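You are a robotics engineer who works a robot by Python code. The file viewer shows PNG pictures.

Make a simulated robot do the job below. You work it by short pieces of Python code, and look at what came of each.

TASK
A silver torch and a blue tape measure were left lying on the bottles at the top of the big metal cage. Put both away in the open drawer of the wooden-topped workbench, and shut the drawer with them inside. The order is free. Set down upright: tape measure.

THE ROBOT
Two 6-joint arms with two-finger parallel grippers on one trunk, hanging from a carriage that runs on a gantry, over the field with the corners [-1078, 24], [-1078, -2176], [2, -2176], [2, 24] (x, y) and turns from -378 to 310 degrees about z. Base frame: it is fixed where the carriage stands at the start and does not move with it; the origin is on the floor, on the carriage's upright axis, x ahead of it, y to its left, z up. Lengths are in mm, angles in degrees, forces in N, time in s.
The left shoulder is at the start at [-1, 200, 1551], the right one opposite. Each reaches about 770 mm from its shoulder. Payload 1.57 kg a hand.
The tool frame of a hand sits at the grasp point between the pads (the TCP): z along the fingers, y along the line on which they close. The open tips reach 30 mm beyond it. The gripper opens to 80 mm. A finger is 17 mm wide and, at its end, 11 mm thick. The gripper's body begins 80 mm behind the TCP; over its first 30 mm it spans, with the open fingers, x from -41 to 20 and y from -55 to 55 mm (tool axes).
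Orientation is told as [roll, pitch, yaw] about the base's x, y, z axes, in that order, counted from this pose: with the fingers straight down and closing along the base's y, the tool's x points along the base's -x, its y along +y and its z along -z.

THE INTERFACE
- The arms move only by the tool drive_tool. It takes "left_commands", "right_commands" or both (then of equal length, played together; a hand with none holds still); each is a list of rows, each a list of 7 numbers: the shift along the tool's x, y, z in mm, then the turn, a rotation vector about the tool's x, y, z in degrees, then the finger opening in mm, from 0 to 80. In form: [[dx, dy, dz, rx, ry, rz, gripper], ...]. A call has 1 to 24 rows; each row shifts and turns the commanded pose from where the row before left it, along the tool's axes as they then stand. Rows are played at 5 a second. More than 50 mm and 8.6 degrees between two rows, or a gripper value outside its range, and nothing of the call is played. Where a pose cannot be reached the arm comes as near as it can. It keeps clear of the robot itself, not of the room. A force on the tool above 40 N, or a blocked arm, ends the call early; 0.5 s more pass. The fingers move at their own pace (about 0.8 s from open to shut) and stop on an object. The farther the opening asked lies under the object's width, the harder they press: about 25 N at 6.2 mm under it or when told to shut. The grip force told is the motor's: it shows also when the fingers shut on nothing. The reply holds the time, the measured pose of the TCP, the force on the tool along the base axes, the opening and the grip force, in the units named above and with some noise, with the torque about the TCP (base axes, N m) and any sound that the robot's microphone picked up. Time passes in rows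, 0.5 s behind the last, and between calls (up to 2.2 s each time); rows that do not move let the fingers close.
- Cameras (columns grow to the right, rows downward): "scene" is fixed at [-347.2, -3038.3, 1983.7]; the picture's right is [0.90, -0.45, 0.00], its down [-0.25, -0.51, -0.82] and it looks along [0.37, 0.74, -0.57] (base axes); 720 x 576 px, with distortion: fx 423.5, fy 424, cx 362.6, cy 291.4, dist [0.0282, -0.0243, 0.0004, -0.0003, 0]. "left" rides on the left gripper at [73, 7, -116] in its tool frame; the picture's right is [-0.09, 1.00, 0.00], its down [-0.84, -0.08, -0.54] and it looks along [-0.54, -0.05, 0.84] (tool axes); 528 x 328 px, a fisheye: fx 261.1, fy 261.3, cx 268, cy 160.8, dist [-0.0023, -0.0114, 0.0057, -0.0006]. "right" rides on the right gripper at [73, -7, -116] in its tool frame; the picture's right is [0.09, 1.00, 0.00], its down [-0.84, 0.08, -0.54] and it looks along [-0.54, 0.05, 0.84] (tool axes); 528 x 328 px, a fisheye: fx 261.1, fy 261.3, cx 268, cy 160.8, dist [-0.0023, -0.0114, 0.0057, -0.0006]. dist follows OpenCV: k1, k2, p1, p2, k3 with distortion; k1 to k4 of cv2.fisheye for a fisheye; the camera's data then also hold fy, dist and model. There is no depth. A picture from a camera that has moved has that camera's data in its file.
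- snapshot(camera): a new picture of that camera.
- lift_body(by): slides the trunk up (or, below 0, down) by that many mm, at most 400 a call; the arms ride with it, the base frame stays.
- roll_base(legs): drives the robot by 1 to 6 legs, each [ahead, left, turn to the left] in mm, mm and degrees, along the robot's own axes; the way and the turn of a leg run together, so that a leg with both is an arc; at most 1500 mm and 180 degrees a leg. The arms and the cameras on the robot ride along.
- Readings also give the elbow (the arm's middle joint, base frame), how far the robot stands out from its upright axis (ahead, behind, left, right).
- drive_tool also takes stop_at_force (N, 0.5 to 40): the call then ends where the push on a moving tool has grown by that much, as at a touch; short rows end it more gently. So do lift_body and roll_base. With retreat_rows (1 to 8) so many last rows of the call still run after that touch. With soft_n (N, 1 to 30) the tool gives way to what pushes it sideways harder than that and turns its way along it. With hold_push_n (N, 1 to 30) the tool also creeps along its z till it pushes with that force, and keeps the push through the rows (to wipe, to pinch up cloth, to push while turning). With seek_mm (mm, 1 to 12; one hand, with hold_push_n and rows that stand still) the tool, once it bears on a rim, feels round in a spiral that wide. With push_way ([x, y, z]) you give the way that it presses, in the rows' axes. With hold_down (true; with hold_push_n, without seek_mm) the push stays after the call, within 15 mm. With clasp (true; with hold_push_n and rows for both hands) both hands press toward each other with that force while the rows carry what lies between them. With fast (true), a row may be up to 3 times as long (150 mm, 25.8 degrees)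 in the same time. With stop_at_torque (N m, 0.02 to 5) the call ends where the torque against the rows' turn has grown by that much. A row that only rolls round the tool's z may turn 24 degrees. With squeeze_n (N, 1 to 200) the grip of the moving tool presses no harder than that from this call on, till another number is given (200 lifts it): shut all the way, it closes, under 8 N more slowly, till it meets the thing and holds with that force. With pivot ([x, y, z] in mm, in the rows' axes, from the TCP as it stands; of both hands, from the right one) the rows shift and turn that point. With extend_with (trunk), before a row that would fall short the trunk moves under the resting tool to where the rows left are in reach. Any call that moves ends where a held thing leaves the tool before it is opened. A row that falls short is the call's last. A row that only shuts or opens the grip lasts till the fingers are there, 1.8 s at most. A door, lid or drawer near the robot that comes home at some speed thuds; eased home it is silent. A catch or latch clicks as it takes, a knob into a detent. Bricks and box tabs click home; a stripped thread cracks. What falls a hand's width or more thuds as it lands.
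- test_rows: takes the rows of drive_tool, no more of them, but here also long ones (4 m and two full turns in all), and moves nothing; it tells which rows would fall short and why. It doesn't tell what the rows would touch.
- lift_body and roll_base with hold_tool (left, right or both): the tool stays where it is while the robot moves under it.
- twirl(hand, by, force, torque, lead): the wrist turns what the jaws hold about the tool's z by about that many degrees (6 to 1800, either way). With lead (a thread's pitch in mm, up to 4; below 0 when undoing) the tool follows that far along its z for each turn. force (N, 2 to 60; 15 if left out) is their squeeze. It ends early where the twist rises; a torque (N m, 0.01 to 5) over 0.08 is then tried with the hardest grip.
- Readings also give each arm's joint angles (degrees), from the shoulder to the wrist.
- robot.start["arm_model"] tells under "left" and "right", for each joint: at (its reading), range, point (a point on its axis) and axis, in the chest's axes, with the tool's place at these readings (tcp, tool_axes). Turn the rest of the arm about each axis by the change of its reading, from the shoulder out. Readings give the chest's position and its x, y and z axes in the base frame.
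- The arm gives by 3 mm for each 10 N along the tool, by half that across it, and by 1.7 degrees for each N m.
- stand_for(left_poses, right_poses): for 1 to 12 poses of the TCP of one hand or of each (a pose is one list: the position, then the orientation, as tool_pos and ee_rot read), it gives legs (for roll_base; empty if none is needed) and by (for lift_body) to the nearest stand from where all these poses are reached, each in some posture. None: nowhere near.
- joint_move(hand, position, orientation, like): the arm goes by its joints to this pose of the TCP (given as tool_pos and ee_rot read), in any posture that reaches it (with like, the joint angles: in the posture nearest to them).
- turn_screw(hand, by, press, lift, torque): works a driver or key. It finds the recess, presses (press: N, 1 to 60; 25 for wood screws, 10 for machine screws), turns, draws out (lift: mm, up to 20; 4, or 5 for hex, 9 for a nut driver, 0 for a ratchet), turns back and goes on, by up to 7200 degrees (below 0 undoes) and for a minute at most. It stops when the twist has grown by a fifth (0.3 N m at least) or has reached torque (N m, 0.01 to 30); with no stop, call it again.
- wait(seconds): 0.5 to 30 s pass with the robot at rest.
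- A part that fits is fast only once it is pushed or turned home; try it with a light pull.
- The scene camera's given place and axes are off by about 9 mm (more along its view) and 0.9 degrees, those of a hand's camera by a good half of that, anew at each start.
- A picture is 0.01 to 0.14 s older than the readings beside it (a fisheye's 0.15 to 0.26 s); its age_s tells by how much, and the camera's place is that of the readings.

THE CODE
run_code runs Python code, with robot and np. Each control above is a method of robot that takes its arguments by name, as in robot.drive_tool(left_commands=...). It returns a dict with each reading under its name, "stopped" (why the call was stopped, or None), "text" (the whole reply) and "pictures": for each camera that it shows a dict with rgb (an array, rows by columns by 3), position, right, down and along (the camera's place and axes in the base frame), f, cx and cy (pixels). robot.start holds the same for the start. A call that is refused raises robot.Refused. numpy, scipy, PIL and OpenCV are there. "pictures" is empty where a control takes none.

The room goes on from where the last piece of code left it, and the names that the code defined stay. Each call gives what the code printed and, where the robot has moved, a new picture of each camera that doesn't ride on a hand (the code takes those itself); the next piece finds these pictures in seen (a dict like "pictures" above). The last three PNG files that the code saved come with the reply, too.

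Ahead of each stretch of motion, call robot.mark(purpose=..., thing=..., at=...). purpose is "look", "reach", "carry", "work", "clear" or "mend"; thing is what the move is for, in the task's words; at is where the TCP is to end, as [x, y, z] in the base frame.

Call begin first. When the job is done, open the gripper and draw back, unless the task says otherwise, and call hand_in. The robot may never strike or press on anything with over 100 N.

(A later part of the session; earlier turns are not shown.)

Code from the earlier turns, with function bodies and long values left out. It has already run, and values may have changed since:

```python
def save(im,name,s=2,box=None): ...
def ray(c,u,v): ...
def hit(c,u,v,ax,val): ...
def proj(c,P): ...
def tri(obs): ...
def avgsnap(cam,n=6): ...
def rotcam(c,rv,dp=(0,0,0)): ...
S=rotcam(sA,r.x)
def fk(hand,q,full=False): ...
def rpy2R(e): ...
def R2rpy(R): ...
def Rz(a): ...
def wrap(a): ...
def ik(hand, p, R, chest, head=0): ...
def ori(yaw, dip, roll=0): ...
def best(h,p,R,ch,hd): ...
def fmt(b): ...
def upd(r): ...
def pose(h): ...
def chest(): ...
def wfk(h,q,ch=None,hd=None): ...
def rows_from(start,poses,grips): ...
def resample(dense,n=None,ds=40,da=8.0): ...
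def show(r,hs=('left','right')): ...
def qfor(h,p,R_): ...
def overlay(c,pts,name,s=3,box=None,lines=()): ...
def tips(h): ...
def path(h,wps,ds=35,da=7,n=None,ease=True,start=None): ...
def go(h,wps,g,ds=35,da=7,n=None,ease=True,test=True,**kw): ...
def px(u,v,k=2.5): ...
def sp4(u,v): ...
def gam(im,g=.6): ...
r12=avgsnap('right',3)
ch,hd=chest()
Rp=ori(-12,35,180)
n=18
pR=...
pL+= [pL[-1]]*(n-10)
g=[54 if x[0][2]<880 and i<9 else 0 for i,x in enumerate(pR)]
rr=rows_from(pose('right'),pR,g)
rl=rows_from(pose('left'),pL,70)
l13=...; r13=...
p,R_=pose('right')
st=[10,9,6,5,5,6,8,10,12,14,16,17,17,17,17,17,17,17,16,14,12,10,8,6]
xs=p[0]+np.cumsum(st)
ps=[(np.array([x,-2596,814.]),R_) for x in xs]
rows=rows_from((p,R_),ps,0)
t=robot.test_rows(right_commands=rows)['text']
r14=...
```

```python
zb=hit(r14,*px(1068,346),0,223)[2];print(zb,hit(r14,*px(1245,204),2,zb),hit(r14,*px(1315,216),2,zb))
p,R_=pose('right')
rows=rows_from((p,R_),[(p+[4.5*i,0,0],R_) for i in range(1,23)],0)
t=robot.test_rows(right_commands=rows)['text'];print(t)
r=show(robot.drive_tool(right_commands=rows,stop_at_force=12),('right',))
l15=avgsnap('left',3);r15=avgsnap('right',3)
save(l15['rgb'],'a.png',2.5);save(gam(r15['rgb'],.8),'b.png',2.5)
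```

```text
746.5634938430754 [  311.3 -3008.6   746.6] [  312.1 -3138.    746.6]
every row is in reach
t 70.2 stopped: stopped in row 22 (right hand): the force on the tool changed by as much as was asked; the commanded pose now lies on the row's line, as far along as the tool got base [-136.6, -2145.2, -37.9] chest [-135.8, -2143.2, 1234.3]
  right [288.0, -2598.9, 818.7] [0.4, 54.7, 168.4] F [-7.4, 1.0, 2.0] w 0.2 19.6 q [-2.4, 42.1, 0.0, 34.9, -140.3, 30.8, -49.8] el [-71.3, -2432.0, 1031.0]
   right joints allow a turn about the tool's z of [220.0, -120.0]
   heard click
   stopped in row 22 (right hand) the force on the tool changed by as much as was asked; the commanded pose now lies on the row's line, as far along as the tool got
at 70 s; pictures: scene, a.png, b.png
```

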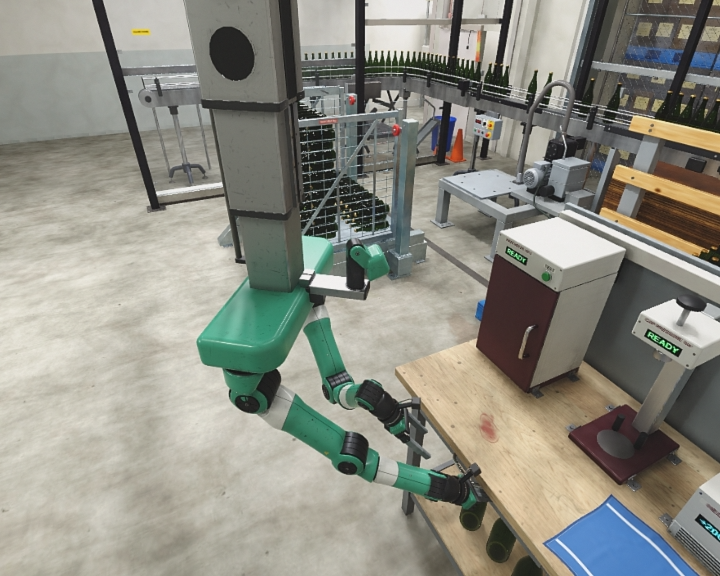

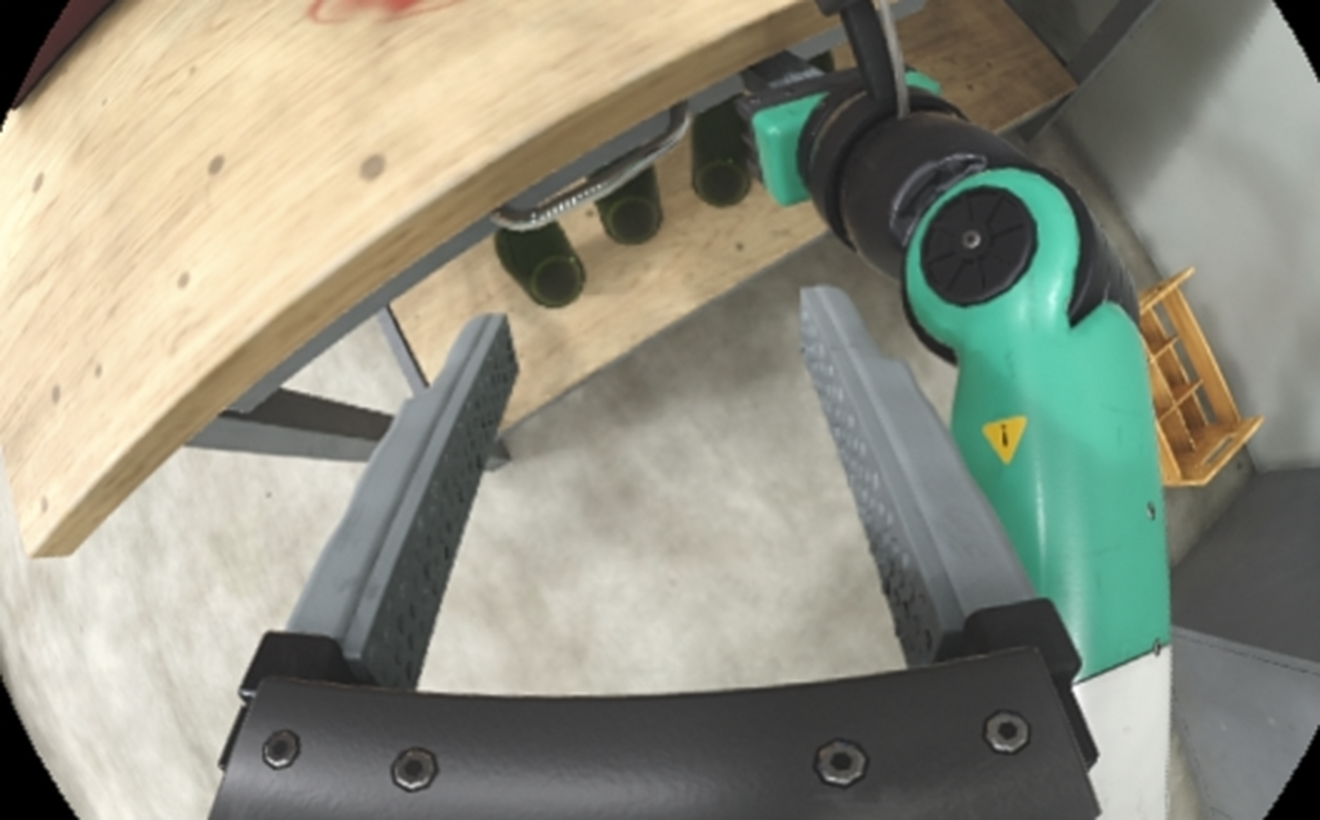

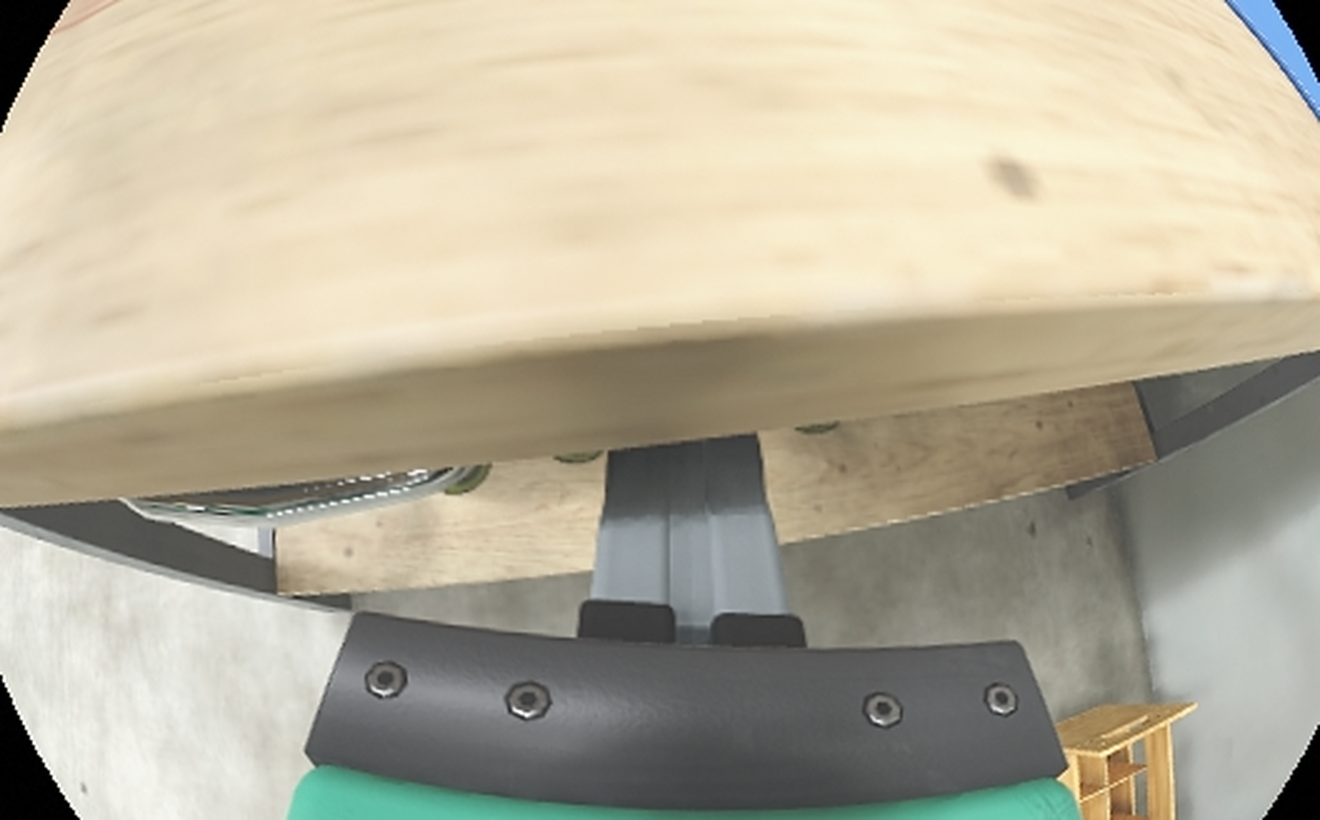

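```python
p,R_=pose('right')
robot.mark(purpose='clear',thing='drawer',at=[90,-2610,825])
r=go('right',[([90,-2610,825],R_)],[0,0,0,80,80,80,80,80],n=8)
l16=avgsnap('left',3);r16=avgsnap('right',5)
save(l16['rgb'],'a.png',2.5);save(gam(r16['rgb'],.7),'b.png',2.5)
```

```text
t 72.3 stopped: None base [-136.7, -2145.2, -37.9] chest [-134.1, -2142.5, 1234.6]
  right [93.1, -2608.3, 821.2] [0.4, 55.1, 168.2] F [0.1, 0.0, 0.0] w 80.2 0.0 q [20.1, 9.1, 0.0, 90.9, -138.5, 62.3, -53.0] el [-212.3, -2368.7, 942.6]
   right joints allow a turn about the tool's z of [220.0, -120.0]
at 72 s; pictures: scene, a.png, b.png
```

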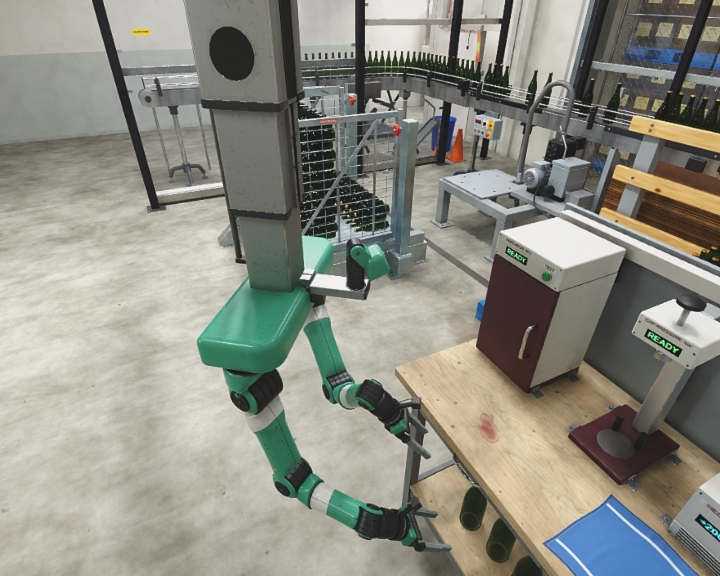

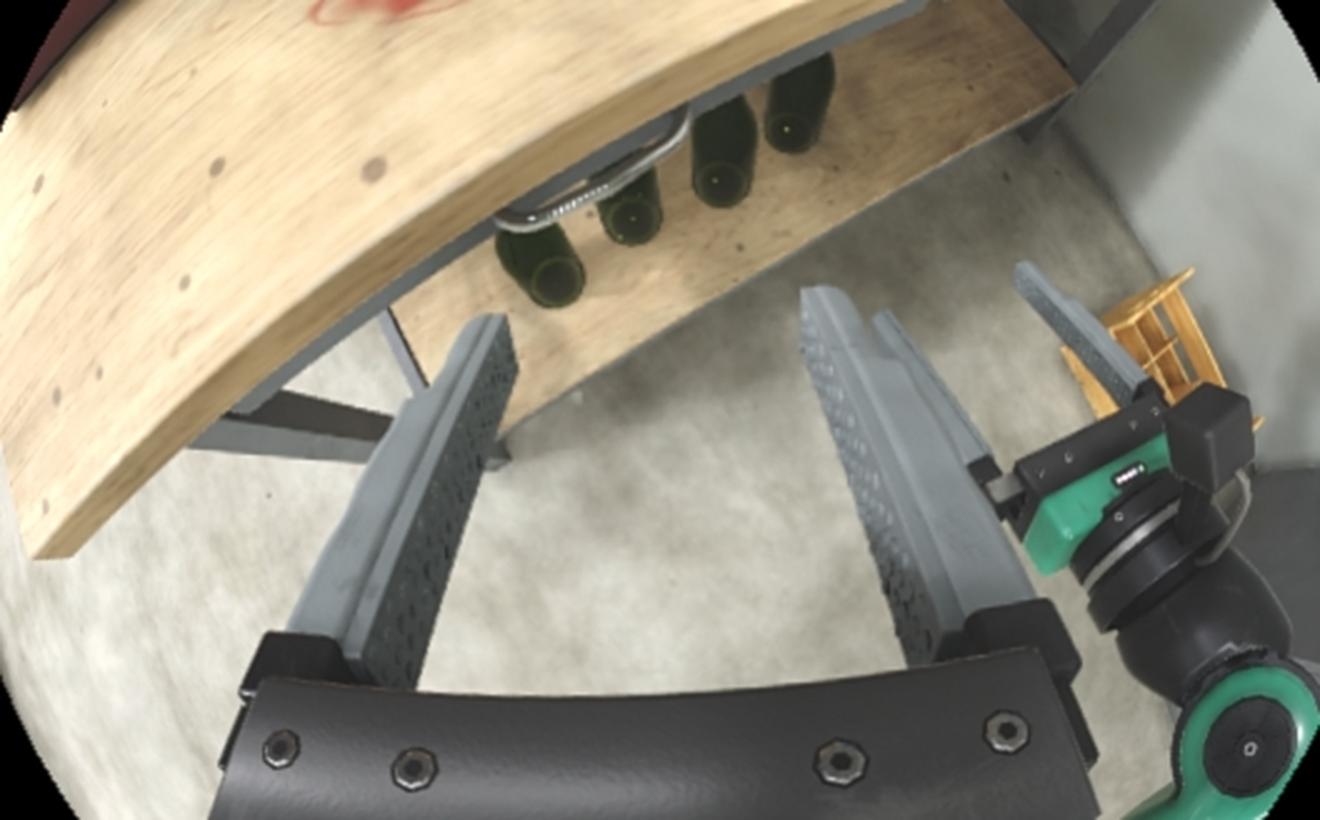

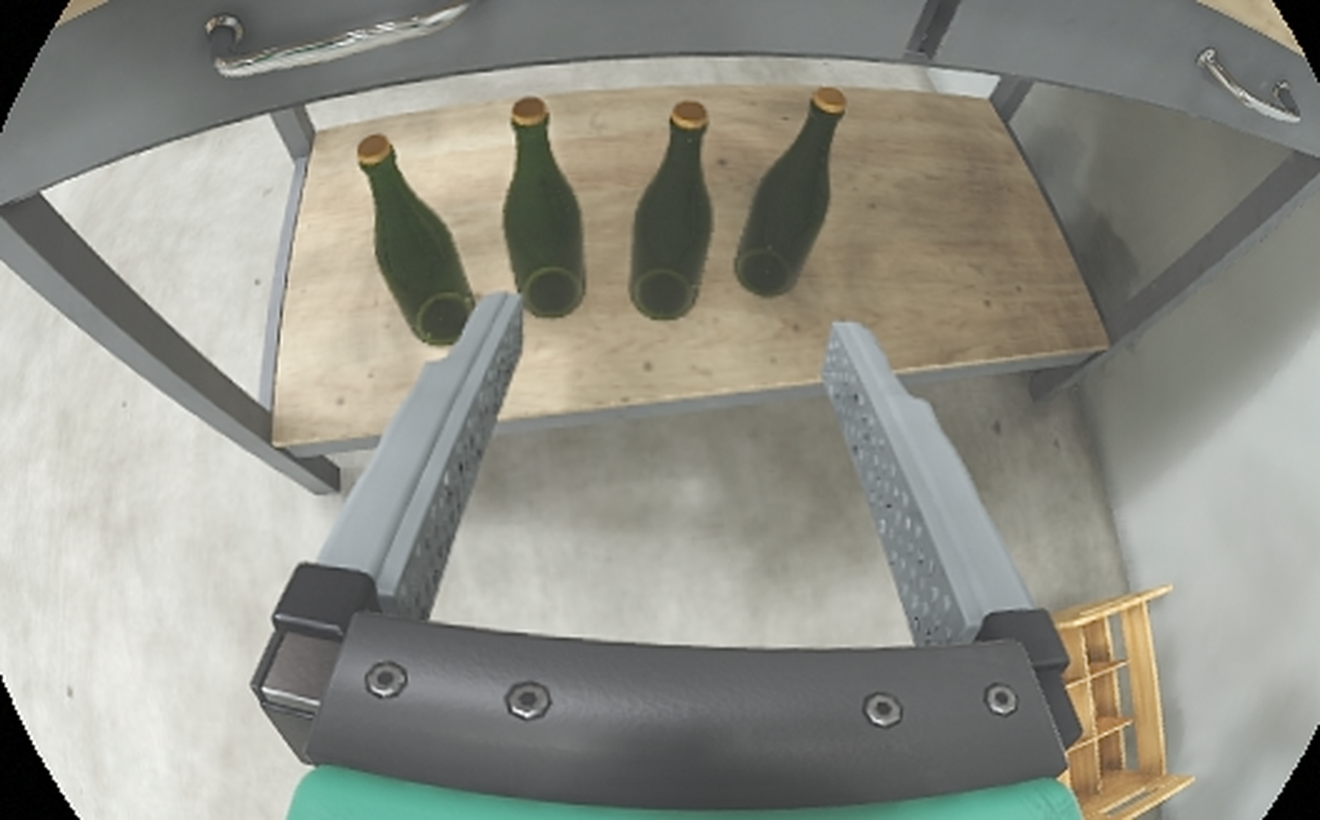

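```python
for u,v in((340,95),(500,65),(700,53),(890,58),(945,67),(990,74),(1150,107)):
    print((u,v),hit(r16,*px(u,v),2,746))
save(gam(r16['rgb'],.7),'a.png',10,(320,0,420,50))
```

```text
(340, 95) [  301.  -2483.4   746. ]
(500, 65) [  303.7 -2564.6   746. ]
(700, 53) [  302.3 -2662.1   746. ]
(890, 58) [  304.  -2767.6   746. ]
(945, 67) [  300.8 -2802.    746. ]
(990, 74) [  299.7 -2833.6   746. ]
(1150, 107) [  297.2 -2982.1   746. ]
at 72 s; pictures: a.png
```

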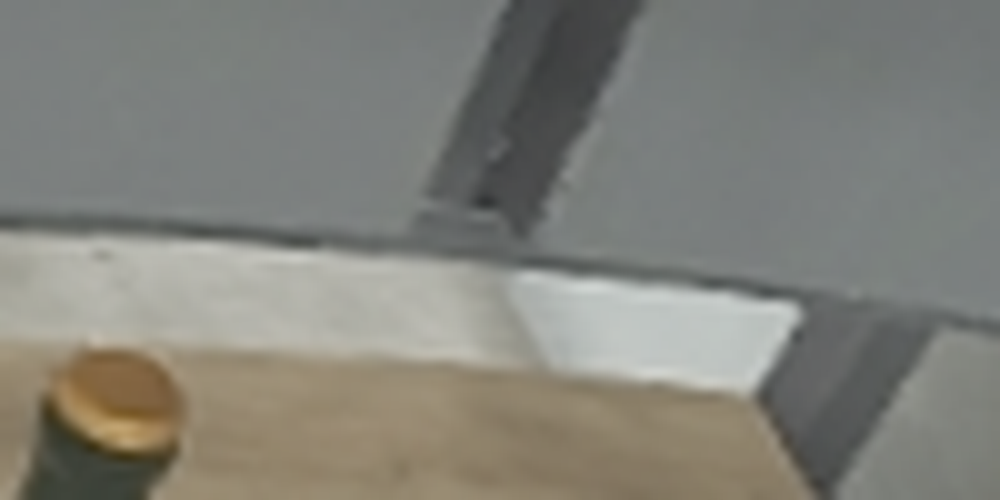

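Request:
hand_in()

```text
Handed in.
```

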